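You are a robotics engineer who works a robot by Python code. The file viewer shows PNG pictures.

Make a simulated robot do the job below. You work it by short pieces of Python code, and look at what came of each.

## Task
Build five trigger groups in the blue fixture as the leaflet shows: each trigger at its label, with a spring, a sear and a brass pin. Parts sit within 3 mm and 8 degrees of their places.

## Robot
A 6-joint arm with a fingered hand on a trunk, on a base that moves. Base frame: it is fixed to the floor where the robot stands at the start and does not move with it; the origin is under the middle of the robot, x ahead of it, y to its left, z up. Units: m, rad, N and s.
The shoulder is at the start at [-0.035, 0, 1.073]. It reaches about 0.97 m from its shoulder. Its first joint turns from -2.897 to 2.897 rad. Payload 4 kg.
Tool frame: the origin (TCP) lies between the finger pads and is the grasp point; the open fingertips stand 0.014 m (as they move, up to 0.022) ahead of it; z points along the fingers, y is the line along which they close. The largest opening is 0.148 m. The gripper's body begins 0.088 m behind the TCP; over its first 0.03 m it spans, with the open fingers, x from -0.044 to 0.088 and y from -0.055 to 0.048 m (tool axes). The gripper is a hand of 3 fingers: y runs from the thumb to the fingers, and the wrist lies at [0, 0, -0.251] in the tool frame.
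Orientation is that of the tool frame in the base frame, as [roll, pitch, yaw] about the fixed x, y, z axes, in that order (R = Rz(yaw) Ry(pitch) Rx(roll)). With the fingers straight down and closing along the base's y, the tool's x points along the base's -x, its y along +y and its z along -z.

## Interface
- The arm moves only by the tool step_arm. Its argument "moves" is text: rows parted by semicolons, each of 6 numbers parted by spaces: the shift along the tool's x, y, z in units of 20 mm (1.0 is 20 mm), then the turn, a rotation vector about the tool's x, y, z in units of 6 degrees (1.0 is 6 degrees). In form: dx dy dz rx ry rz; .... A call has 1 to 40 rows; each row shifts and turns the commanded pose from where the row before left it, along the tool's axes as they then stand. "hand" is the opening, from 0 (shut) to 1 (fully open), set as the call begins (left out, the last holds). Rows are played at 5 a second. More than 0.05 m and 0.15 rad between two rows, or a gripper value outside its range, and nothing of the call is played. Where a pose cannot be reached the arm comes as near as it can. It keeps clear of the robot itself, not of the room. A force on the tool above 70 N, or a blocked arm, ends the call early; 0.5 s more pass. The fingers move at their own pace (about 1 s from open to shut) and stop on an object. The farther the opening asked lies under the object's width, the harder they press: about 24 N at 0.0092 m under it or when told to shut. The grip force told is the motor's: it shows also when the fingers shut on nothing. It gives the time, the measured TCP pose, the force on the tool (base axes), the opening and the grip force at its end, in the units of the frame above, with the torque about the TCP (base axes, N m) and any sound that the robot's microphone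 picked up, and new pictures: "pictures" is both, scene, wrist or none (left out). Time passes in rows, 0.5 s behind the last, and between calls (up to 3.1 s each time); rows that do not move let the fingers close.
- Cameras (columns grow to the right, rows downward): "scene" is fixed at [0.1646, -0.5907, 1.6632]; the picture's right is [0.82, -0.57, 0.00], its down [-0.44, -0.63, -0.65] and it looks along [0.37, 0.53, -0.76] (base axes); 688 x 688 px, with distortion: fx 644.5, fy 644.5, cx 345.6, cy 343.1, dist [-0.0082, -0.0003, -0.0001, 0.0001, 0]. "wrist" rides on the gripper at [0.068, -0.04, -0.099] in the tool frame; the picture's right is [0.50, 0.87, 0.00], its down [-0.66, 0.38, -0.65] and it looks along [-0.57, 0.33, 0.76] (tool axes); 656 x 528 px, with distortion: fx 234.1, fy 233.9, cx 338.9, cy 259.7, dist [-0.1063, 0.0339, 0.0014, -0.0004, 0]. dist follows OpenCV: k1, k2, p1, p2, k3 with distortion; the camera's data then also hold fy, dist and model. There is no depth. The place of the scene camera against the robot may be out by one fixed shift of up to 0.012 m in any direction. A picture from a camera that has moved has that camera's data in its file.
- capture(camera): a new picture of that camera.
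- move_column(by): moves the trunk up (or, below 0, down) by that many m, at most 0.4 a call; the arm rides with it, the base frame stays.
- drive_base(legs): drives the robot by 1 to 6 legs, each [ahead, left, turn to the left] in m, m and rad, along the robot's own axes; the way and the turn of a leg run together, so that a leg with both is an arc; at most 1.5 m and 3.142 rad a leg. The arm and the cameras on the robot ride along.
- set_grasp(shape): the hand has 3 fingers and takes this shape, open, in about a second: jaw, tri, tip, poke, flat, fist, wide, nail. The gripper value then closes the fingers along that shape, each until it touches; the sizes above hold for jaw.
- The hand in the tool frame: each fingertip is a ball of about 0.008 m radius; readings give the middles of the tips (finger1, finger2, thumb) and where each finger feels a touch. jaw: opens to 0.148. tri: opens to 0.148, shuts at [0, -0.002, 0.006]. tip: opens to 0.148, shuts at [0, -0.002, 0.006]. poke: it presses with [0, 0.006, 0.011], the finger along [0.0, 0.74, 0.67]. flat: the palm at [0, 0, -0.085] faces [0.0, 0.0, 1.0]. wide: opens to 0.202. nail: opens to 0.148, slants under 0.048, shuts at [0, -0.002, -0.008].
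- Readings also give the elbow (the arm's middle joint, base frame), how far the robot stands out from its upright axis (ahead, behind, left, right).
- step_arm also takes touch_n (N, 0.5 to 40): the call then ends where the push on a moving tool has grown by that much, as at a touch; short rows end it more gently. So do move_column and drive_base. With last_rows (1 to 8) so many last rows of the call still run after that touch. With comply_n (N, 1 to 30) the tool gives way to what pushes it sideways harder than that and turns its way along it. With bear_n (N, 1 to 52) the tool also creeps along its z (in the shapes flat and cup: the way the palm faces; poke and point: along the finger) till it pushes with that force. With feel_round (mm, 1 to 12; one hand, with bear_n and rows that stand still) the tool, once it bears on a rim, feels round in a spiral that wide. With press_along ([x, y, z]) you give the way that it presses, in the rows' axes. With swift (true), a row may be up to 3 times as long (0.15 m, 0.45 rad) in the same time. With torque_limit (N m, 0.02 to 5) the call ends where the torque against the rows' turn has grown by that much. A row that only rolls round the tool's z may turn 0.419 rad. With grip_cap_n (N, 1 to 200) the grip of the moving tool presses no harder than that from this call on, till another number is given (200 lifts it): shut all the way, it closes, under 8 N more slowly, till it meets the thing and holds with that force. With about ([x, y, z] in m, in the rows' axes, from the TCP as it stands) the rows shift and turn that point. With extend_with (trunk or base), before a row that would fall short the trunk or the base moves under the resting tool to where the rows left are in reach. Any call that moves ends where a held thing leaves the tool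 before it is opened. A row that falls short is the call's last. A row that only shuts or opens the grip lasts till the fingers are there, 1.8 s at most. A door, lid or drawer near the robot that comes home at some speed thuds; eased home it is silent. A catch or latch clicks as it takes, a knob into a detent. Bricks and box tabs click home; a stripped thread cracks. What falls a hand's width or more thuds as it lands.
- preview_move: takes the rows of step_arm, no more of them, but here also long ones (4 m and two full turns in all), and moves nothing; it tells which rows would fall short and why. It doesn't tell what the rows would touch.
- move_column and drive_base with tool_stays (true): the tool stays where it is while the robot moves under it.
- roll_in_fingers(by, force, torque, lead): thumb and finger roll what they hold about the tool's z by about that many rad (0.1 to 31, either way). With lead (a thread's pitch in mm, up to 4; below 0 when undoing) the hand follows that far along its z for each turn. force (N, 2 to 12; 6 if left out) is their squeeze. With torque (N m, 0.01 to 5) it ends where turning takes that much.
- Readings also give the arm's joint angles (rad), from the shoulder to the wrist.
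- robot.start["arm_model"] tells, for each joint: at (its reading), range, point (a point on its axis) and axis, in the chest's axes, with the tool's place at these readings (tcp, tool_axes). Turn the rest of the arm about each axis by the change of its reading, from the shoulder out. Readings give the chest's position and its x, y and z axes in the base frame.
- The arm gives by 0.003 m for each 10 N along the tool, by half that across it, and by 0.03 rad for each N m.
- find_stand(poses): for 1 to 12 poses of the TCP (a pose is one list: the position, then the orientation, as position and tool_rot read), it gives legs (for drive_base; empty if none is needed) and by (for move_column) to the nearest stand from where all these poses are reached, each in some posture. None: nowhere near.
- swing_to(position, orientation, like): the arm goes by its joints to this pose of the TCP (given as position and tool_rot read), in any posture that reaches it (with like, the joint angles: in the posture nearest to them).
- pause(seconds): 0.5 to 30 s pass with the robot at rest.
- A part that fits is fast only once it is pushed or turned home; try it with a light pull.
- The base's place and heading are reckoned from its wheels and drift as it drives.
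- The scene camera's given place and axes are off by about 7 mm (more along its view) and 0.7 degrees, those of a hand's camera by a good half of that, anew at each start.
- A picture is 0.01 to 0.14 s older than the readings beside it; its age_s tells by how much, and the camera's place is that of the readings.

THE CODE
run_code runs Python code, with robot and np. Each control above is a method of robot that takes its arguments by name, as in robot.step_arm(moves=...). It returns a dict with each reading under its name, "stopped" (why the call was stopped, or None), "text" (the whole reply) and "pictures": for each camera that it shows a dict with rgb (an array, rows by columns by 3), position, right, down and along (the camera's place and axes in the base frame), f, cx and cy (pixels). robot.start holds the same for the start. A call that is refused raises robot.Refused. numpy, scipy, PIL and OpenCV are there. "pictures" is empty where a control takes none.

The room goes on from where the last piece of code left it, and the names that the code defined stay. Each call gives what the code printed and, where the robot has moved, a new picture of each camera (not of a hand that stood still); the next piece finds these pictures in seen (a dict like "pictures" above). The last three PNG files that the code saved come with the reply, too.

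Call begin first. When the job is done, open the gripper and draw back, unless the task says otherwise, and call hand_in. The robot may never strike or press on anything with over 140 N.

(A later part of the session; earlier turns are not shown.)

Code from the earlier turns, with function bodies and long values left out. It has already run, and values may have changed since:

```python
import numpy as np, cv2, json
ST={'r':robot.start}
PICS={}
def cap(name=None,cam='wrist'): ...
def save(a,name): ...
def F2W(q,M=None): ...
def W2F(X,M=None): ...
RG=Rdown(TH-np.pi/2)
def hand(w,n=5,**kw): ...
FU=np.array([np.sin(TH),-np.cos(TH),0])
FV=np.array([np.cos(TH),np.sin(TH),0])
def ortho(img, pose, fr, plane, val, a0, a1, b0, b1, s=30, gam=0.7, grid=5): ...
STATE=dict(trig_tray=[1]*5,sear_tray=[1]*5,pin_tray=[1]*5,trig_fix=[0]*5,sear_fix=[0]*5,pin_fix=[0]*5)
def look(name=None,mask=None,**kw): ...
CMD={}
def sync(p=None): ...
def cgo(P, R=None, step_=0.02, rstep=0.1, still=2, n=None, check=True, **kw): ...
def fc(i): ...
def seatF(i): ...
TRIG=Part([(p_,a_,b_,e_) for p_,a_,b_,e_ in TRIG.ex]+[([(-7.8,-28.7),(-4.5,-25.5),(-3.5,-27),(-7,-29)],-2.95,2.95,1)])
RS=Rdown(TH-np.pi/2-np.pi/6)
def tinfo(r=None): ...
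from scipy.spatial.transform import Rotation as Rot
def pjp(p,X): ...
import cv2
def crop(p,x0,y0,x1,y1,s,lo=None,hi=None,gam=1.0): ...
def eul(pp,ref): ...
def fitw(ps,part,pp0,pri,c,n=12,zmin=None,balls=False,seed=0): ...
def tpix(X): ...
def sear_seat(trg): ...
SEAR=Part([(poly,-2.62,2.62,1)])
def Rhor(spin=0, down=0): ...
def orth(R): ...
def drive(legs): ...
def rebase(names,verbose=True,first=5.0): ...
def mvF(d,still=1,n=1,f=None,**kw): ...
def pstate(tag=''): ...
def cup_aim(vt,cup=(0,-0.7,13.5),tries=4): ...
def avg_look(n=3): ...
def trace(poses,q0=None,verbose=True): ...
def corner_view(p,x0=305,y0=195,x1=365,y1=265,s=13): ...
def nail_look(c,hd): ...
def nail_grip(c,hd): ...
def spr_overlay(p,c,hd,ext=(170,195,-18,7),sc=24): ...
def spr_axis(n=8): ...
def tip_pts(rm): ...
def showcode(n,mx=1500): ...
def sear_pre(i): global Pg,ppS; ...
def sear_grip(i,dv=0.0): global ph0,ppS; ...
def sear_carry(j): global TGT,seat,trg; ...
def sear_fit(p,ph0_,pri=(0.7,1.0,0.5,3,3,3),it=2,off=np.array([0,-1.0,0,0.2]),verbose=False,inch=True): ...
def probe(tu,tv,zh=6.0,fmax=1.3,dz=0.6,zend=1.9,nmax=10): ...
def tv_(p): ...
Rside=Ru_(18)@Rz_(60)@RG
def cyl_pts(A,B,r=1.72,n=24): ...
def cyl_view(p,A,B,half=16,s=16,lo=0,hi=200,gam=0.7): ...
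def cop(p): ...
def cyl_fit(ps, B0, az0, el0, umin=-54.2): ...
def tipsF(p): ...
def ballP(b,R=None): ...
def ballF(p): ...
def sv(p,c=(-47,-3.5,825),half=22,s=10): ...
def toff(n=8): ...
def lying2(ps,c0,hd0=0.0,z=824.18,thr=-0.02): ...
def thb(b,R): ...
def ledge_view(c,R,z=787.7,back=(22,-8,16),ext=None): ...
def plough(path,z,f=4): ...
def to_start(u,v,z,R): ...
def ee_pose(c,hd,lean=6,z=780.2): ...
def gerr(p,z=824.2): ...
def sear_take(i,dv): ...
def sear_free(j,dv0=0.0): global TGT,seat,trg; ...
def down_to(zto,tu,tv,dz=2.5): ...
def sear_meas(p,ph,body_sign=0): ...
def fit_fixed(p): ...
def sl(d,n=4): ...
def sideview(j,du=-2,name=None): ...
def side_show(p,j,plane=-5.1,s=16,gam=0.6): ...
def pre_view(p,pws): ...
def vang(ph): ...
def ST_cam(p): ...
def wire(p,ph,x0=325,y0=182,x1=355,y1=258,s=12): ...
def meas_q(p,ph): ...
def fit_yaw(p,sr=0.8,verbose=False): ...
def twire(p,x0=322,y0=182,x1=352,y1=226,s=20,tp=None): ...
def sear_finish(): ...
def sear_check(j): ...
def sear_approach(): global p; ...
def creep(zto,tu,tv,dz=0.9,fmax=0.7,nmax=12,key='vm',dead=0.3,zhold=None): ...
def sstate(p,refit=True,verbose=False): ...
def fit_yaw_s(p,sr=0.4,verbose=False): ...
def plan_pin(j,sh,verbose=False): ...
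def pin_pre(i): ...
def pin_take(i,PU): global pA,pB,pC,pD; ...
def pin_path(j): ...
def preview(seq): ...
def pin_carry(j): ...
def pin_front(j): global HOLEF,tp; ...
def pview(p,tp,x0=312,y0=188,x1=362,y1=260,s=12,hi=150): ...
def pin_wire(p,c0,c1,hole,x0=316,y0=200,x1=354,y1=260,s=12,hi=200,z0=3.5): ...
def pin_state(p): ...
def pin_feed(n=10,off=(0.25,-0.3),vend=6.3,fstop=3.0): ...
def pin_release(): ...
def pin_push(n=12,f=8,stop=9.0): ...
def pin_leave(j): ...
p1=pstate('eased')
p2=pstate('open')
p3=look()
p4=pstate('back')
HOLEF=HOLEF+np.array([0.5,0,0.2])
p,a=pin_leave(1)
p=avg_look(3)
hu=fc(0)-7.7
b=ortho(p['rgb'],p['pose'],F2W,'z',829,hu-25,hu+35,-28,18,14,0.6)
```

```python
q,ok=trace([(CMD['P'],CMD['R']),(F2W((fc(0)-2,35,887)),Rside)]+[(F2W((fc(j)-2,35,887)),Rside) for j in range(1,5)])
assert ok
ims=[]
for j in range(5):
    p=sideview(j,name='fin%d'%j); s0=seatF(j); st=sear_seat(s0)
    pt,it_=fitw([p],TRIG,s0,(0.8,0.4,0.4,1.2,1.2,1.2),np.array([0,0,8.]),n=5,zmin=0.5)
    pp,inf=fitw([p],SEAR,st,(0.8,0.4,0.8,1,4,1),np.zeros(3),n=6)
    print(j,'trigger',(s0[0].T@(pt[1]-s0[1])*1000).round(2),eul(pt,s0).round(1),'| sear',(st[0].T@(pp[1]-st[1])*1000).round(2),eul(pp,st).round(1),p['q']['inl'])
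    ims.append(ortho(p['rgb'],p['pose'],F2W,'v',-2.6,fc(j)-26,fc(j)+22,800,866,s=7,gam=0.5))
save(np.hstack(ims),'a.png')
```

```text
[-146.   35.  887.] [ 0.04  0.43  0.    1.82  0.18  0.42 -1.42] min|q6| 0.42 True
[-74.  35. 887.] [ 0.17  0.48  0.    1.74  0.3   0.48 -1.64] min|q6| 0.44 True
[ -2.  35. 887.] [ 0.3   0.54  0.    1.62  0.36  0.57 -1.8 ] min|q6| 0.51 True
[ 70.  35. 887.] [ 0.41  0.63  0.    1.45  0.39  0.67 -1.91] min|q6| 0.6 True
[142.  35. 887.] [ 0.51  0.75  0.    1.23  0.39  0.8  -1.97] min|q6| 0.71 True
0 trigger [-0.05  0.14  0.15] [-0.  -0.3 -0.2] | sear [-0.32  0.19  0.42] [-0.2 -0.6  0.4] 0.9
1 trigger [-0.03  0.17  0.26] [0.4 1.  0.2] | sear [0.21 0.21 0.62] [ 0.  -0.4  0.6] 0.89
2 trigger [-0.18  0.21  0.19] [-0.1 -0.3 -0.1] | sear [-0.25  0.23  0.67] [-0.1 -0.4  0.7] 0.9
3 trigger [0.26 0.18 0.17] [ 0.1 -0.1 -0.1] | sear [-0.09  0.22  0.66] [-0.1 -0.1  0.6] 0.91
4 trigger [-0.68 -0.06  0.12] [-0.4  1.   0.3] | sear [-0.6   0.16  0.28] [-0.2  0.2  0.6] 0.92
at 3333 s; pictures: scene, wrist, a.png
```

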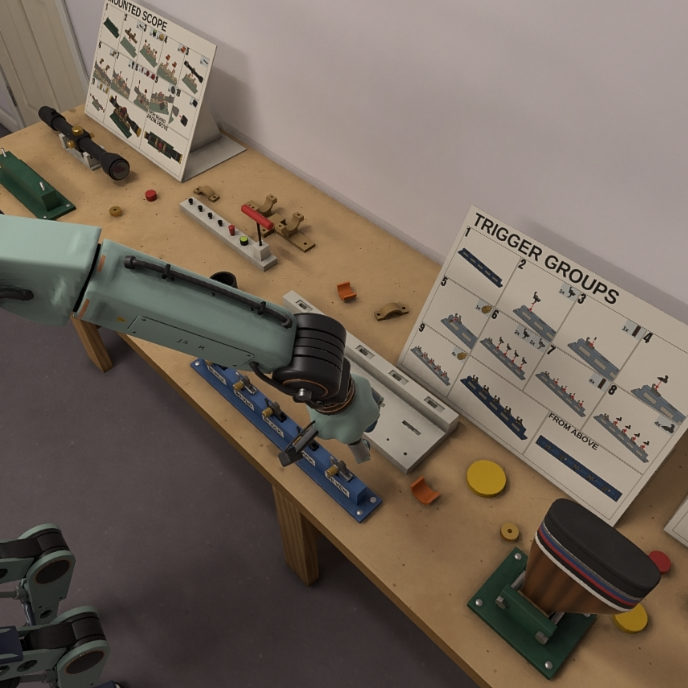

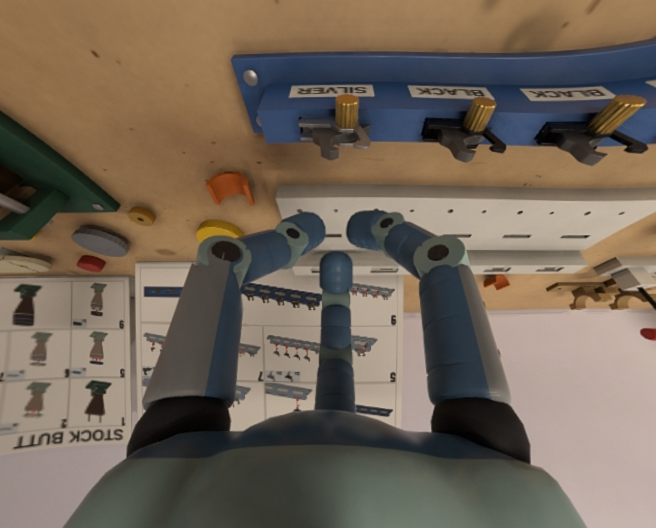

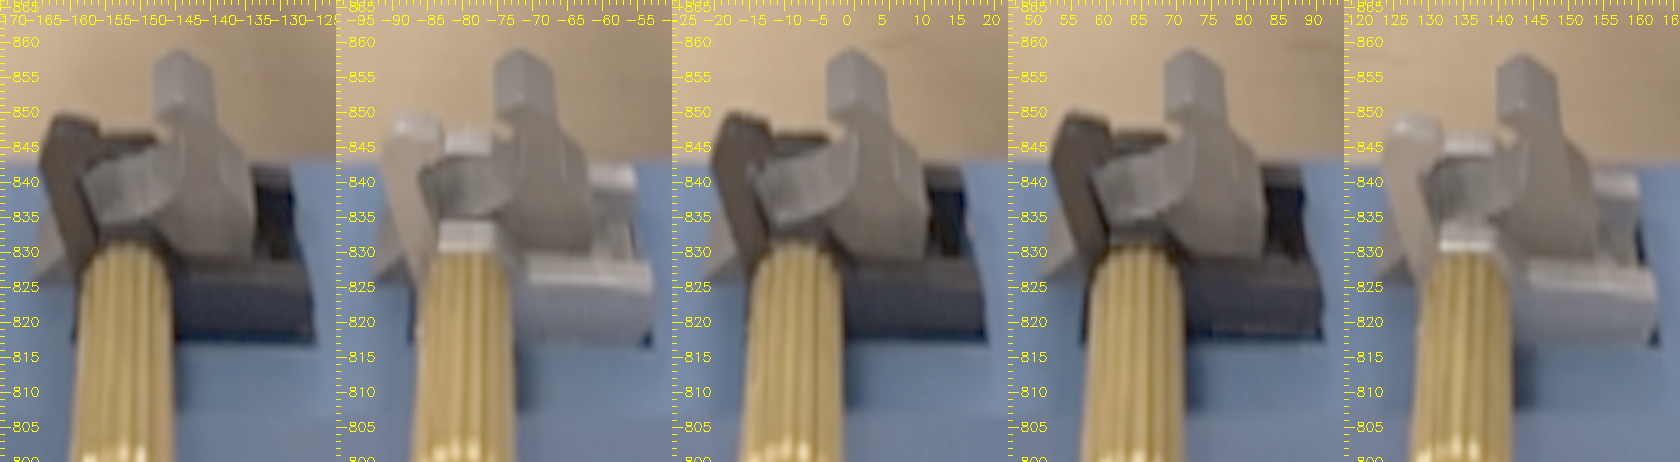

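```python
MPc_=np.array([0.068,-0.04,-0.099])
def rear_pose(j,spin=115,tilt=33,el=36,rng=150):
    R=orth(Rhor(spin,90)); ax=np.array(FV,float)
    for sg in (1,-1):
        R2=Rot.from_rotvec(ax*np.radians(tilt)*sg).as_matrix()@R
        if R2[:,2]@FU<0: break
    cam=F2W((fc(j)+7+rng*np.cos(np.radians(el)),0,825+rng*np.sin(np.radians(el)))); P=cam-R2@MPc_
    return P,R2
for j in range(5):
    P_,R_=rear_pose(j); print(j,W2F(P_).round(0),tpix((F2W((fc(j)+7,0,825))-P_)@R_).round(0))
mid=[(F2W((fc(3),35,925)),Rside),(F2W((fc(2),35,925)),orth(Rhor(170,90))),(F2W((fc(2),35,925)),orth(Rhor(115,90)))]
seq=mid+[rear_pose(j) for j in (2,1,0,1,2,3,4)]
trace([(CMD['P'],CMD['R'])]+seq)
```

```text
0 [-130.   33.  869.] [[372. 170.]]
1 [-58.  33. 869.] [[372. 170.]]
2 [ 14.  33. 869.] [[372. 170.]]
3 [ 86.  33. 869.] [[372. 170.]]
4 [158.  33. 869.] [[372. 170.]]
[ 72.  35. 925.] [ 0.42  0.58  0.    1.43  0.36  0.75 -1.87] min|q6| 0.75 True
[ -0.  35. 925.] [ 0.25  0.65  0.    1.25  0.05  1.09 -1.67] min|q6| 0.82 True
[ -0.  35. 925.] [ 0.25  0.65  0.    1.25  0.05  1.09 -2.63] min|q6| 1.09 True
[ 14.  33. 869.] [ 0.45  1.03  0.    0.78  0.53  1.55 -2.93] min|q6| 1.13 True
[-58.  33. 869.] [ 0.35  0.88  0.    1.09  0.56  1.38 -2.94] min|q6| 1.38 True
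[-130.   33.  869.] [ 0.25  0.78  0.    1.29  0.59  1.24 -2.91] min|q6| 1.24 True
[-58.  33. 869.] [ 0.35  0.88  0.    1.09  0.56  1.38 -2.94] min|q6| 1.29 True
[ 14.  33. 869.] [ 0.45  1.03  0.    0.78  0.53  1.55 -2.93] min|q6| 1.43 True
[ 86.  33. 869.] [ 0.53  1.31  0.    0.21  0.53  1.81 -2.85] min|q6| 1.64 False
[158.  33. 869.] [ 0.6   1.31  0.    0.21  0.52  1.73 -2.92] min|q6| 1.73 False
at 3333 s; pictures: none, as the robot has not moved
```

```python
rp=lambda j: rear_pose(j,spin=128,tilt=28,el=39,rng=170)
P_,R_=rp(2); print(W2F(P_).round(0),tpix((F2W((fc(2)+7,0,825))-P_)@R_).round(0))
for sh in [(0.08,-0.09),(0.1,-0.12)]:
    s=np.array([sh[0],sh[1],0]); print(sh)
    seq=[(F2W((fc(2),35,925)),Rside),(F2W((fc(2),35,925)),orth(Rhor(170,90))),(F2W((fc(2),35,925)),orth(Rhor(128,90)))]+[rp(j) for j in (2,0,2,3,4)]
    trace([(CMD['P'],CMD['R'])]+[(P-s,R) for P,R in seq])
```

```text
[ 37.  48. 874.] [[395. 167.]]
(0.08, -0.09)
[-103.  -28.  925.] [ 0.17  0.27  0.    1.97  0.31  0.45 -1.65] min|q6| 0.45 True
[-103.  -28.  925.] [ 0.11  0.41  0.    1.69  0.02  0.88 -1.53] min|q6| 0.56 True
[-103.  -28.  925.] [ 0.11  0.41  0.    1.69  0.02  0.88 -2.27] min|q6| 0.88 True
[-65. -15. 874.] [ 0.36  0.71  0.    1.39  0.51  1.2  -2.77] min|q6| 0.91 True
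[-209.  -15.  874.] [ 0.12  0.57  0.    1.66  0.59  0.99 -2.65] min|q6| 0.99 True
[-65. -15. 874.] [ 0.36  0.71  0.    1.39  0.51  1.2  -2.77] min|q6| 1.02 True
[  7. -15. 874.] [ 0.46  0.82  0.    1.18  0.47  1.34 -2.79] min|q6| 1.24 True
[ 79. -15. 874.] [ 0.54  0.98  0.    0.86  0.44  1.51 -2.8 ] min|q6| 1.39 True
(0.1, -0.12)
[-136.  -42.  925.] [ 0.1   0.22  0.    2.06  0.26  0.41 -1.56] min|q6| 0.41 True
[-136.  -42.  925.] [ 0.06  0.36  0.    1.78  0.01  0.84 -1.47] min|q6| 0.52 True
[-136.  -42.  925.] [ 0.06  0.35  0.    1.78  0.01  0.84 -2.2 ] min|q6| 0.84 True
[-98. -29. 874.] [ 0.32  0.64  0.    1.53  0.53  1.13 -2.77] min|q6| 0.86 True
[-242.  -29.  874.] [ 0.07  0.52  0.    1.75  0.62  0.93 -2.65] min|q6| 0.93 True
[-98. -29. 874.] [ 0.32  0.64  0.    1.53  0.53  1.13 -2.77] min|q6| 0.95 True
[-26. -29. 874.] [ 0.43  0.73  0.    1.35  0.49  1.25 -2.81] min|q6| 1.17 True
[ 46. -29. 874.] [ 0.52  0.86  0.    1.1   0.46  1.39 -2.83] min|q6| 1.29 True
at 3333 s; pictures: none, as the robot has not moved
```

```python
cgo(F2W((fc(2),10,925)),Rside,still=1); cgo(F2W((fc(1),-20,925)),RG,still=2)
drive([[0.08,-0.09,0]])
cap('rb4'); rebase(['rb4'],verbose=False); sync()
seq=[(F2W((fc(2),35,925)),Rside),(F2W((fc(2),35,925)),orth(Rhor(170,90))),(F2W((fc(2),35,925)),orth(Rhor(128,90))),(rp(0)[0]+np.array([0,0,0.03]),rp(0)[1])]
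q,ok=trace([(CMD['P'],CMD['R'])]+seq+[rp(j) for j in range(5)],verbose=False); assert ok
for P_,R_ in seq: cgo(P_,R_,still=0)
ims=[]
for j in range(5):
    cgo(*rp(j),still=3,step_=0.015); p=avg_look(6); PICS['rear%d'%j]=p
    c=pjp(p,F2W((fc(j)+6,0,830))[None])[0].round().astype(int)
    ims.append(crop(p,c[0]-20,c[1]-20,c[0]+20,c[1]+28,8,gam=0.5,lo=0,hi=140))
save(np.hstack(ims),'a.png')
```

```text
position: [0.4414, -0.0856, 0.9256]
    robot x, y, heading: [-0.0596, 0.0074, -0.01]
    chest position: [-0.1231, 0.0043, 1.0784]
    chest axes: [[0.9856, -0.0087, -0.1688], [0.0088, 1.0, 0.0002], [0.1688, -0.0017, 0.9856]]
BASE [ 0.0031 -0.0029  0.    ] [0.     0.     0.0043]
at 3355 s; pictures: scene, wrist, a.png
```

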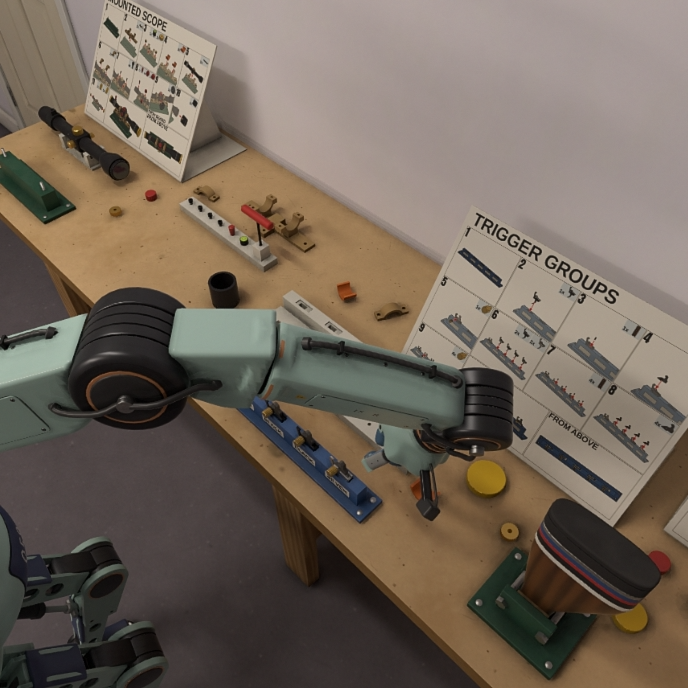

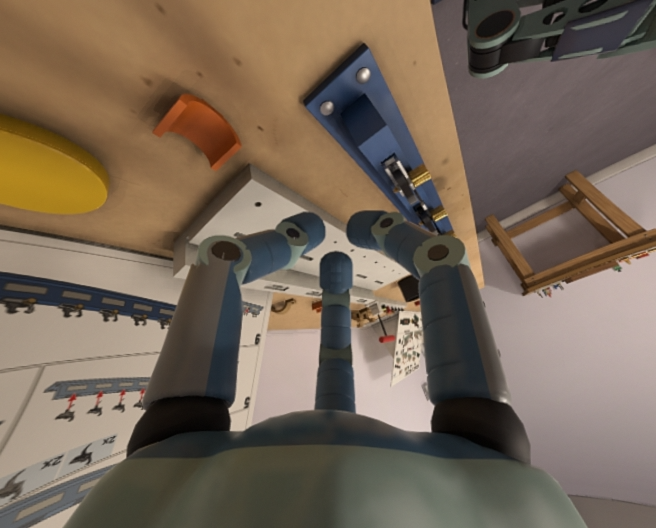

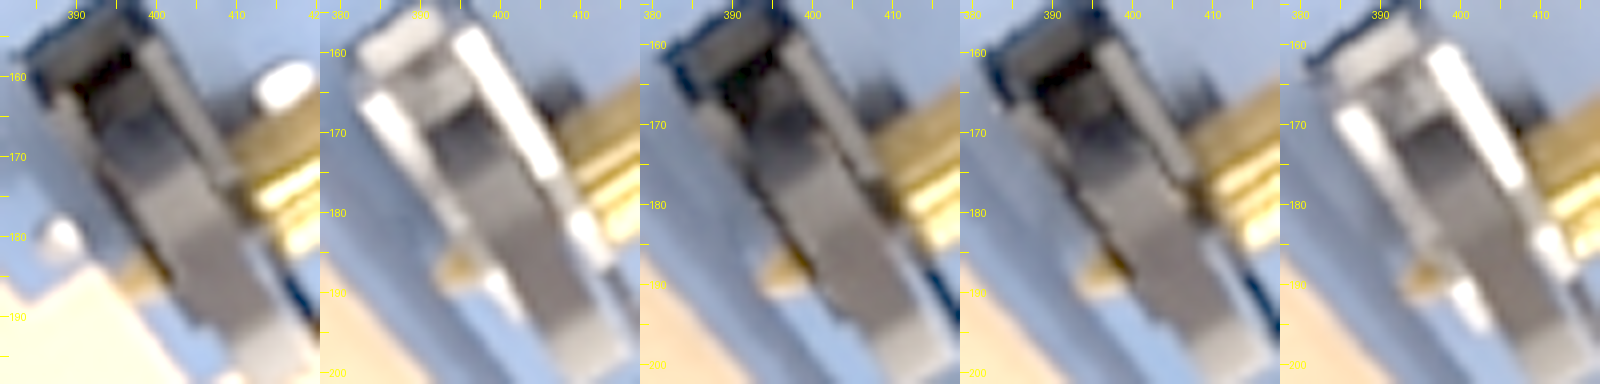

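```python
cgo(CMD['P']+np.array([0,0,0.045]),CMD['R'],still=0)
cgo(F2W((fc(3),35,930)),orth(Rhor(128,90)),still=0); cgo(F2W((fc(3),35,930)),orth(Rhor(170,90)),still=0); cgo(F2W((fc(3),20,925)),orth(Rhor(-140,90)),still=0)
rows_=[]
shots=[]
for u in (215,90,-35):
    cgo(F2W((u,25,915)),RS,still=3); p=avg_look(3); shots.append(p)
    print(W2F(p['pose'][1]).round(0),p['q']['inl'])
def strip_(p,u0,u1): return ortho(p['rgb'],p['pose'],F2W,'z',790,u0,u1,-75,95,s=3.2,gam=0.6,grid=20)
save(np.hstack([strip_(shots[2],-235,-50),strip_(shots[1],-50,75),strip_(shots[0],75,250)]),'a.png')
save(np.vstack([np.hstack([PICS['fin0']['rgb'][20:215][::-1,::-1],PICS['fin2']['rgb'][20:215][::-1,::-1]]),np.hstack([PICS['fin3']['rgb'][20:215][::-1,::-1],PICS['fin4']['rgb'][20:215][::-1,::-1]])]),'b.png')
```

```text
[ 137.   26. 1015.] 0.83
[  11.   28. 1014.] 0.94
[-115.   28. 1014.] 0.9
at 3368 s; pictures: scene, wrist, a.png, b.png
```

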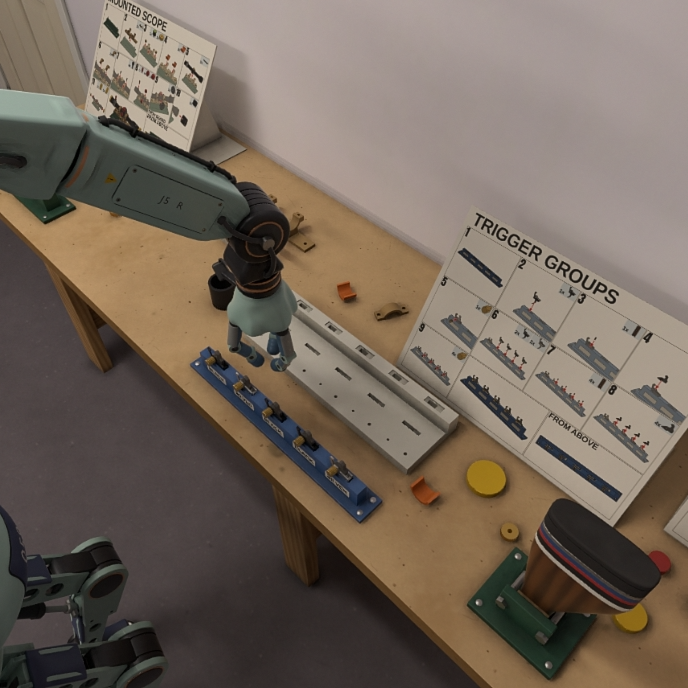

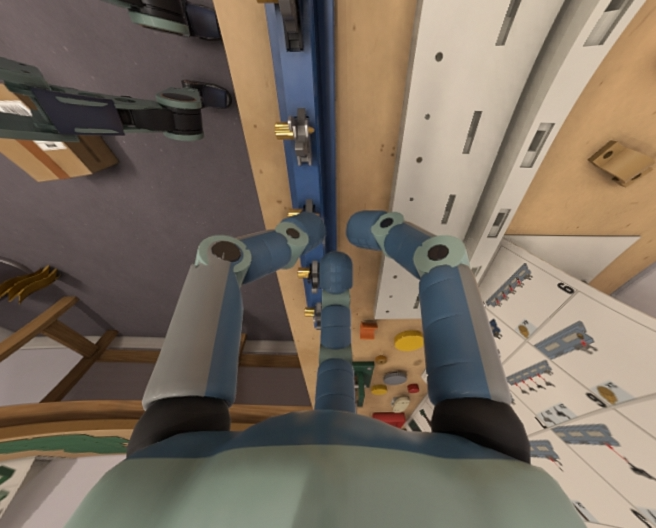

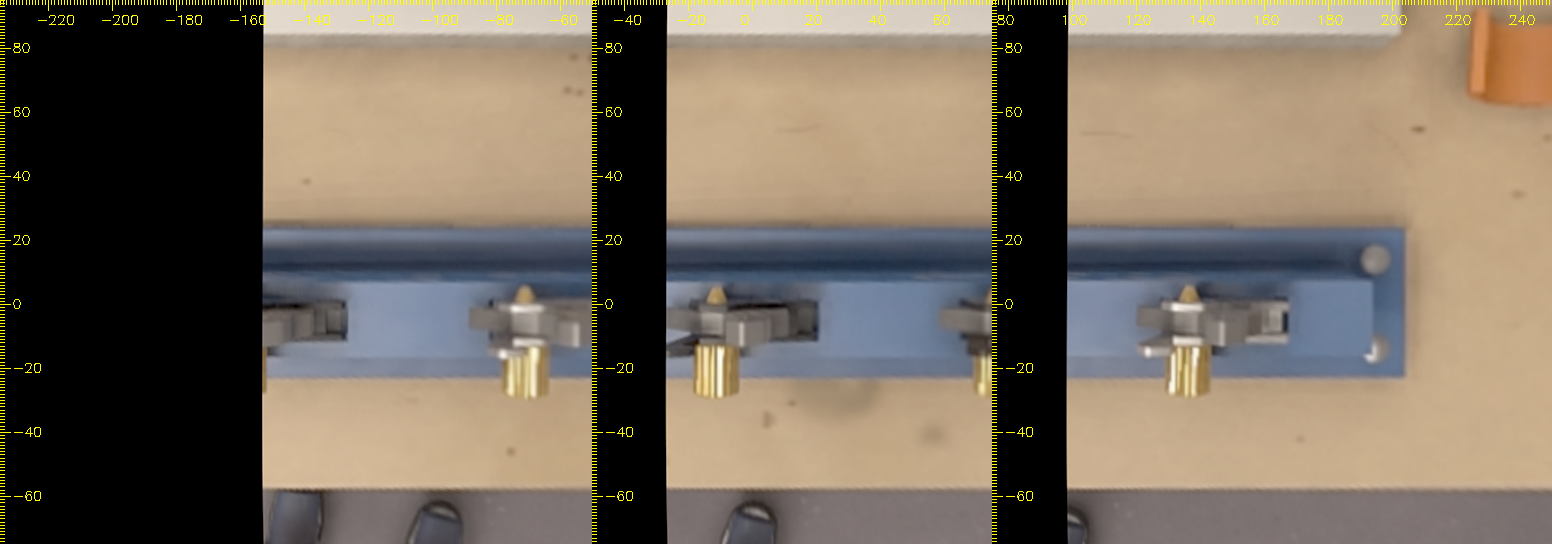

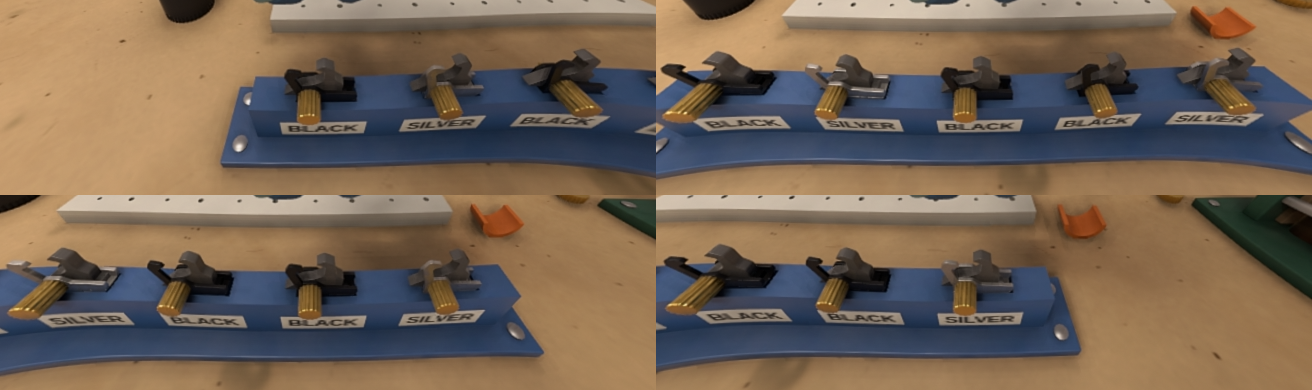

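```python
cgo(F2W((-35,0,1000)),RS,still=0); cgo(F2W((-120,-90,1040)),RG,still=1)
hand(1.0,6,grip_cap_n=200); print(tinfo(),ST['r']['stopped'])
drive([[-0.06,0,0]])
s1=robot.capture(camera='scene')['pictures']['scene']['rgb']; s0=robot.start['pictures']['scene']['rgb']
save(np.hstack([s0,s1]),'a.png'); save(cv2.resize(s1[280:540,170:470],None,fx=3.5,fy=3.5,interpolation=cv2.INTER_CUBIC),'b.png')
```

```text
t 3374.0 r [81.9 82.1 81.8] w 147.9 gf 0.0 touch None None
    position: [0.2257, 0.04, 1.0406]
    robot x, y, heading: [-0.12, 0.0071, -0.015]
    chest position: [-0.1859, 0.0051, 1.0787]
    chest axes: [[0.9856, -0.0091, -0.169], [0.0093, 1.0, 0.0], [0.169, -0.0016, 0.9856]]
at 3375 s; pictures: scene, wrist, a.png, b.png
```

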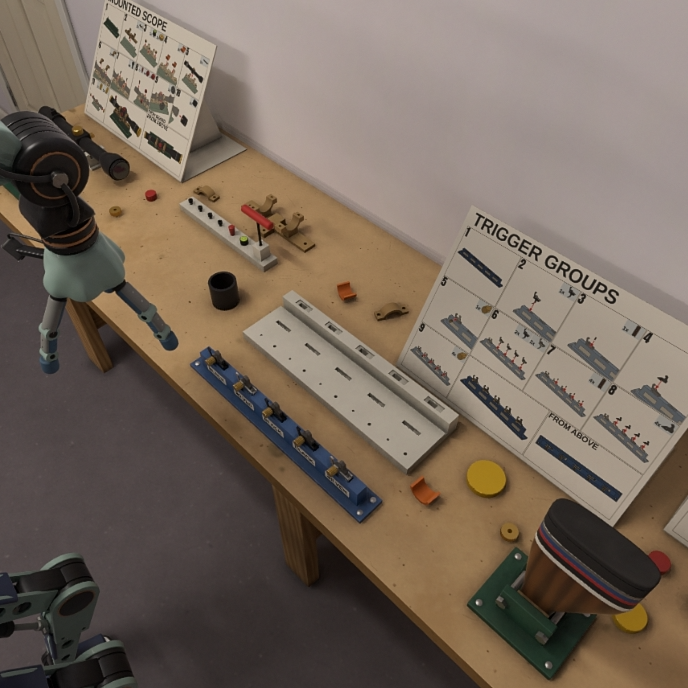

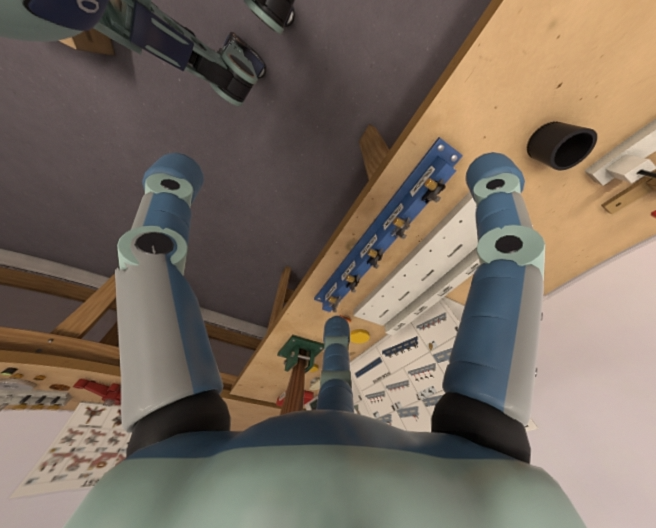

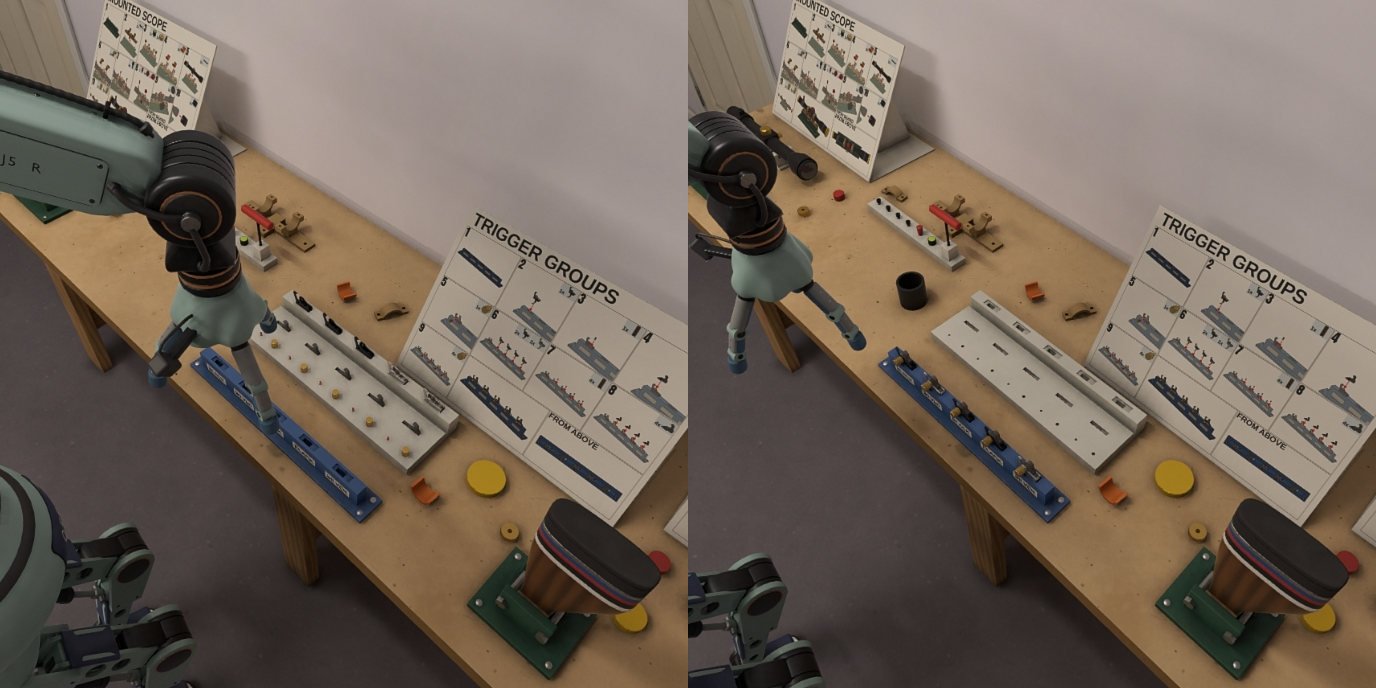

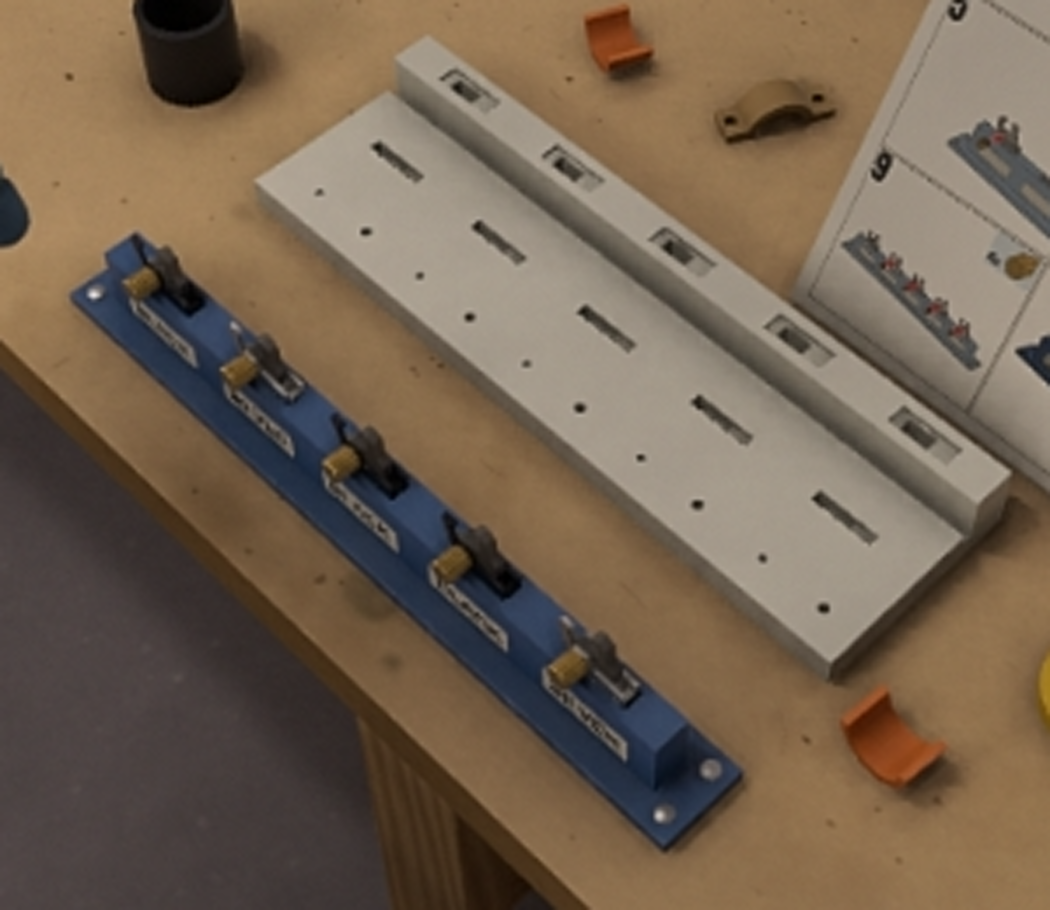

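Request:
hand_in()

```text
Handed in.
```

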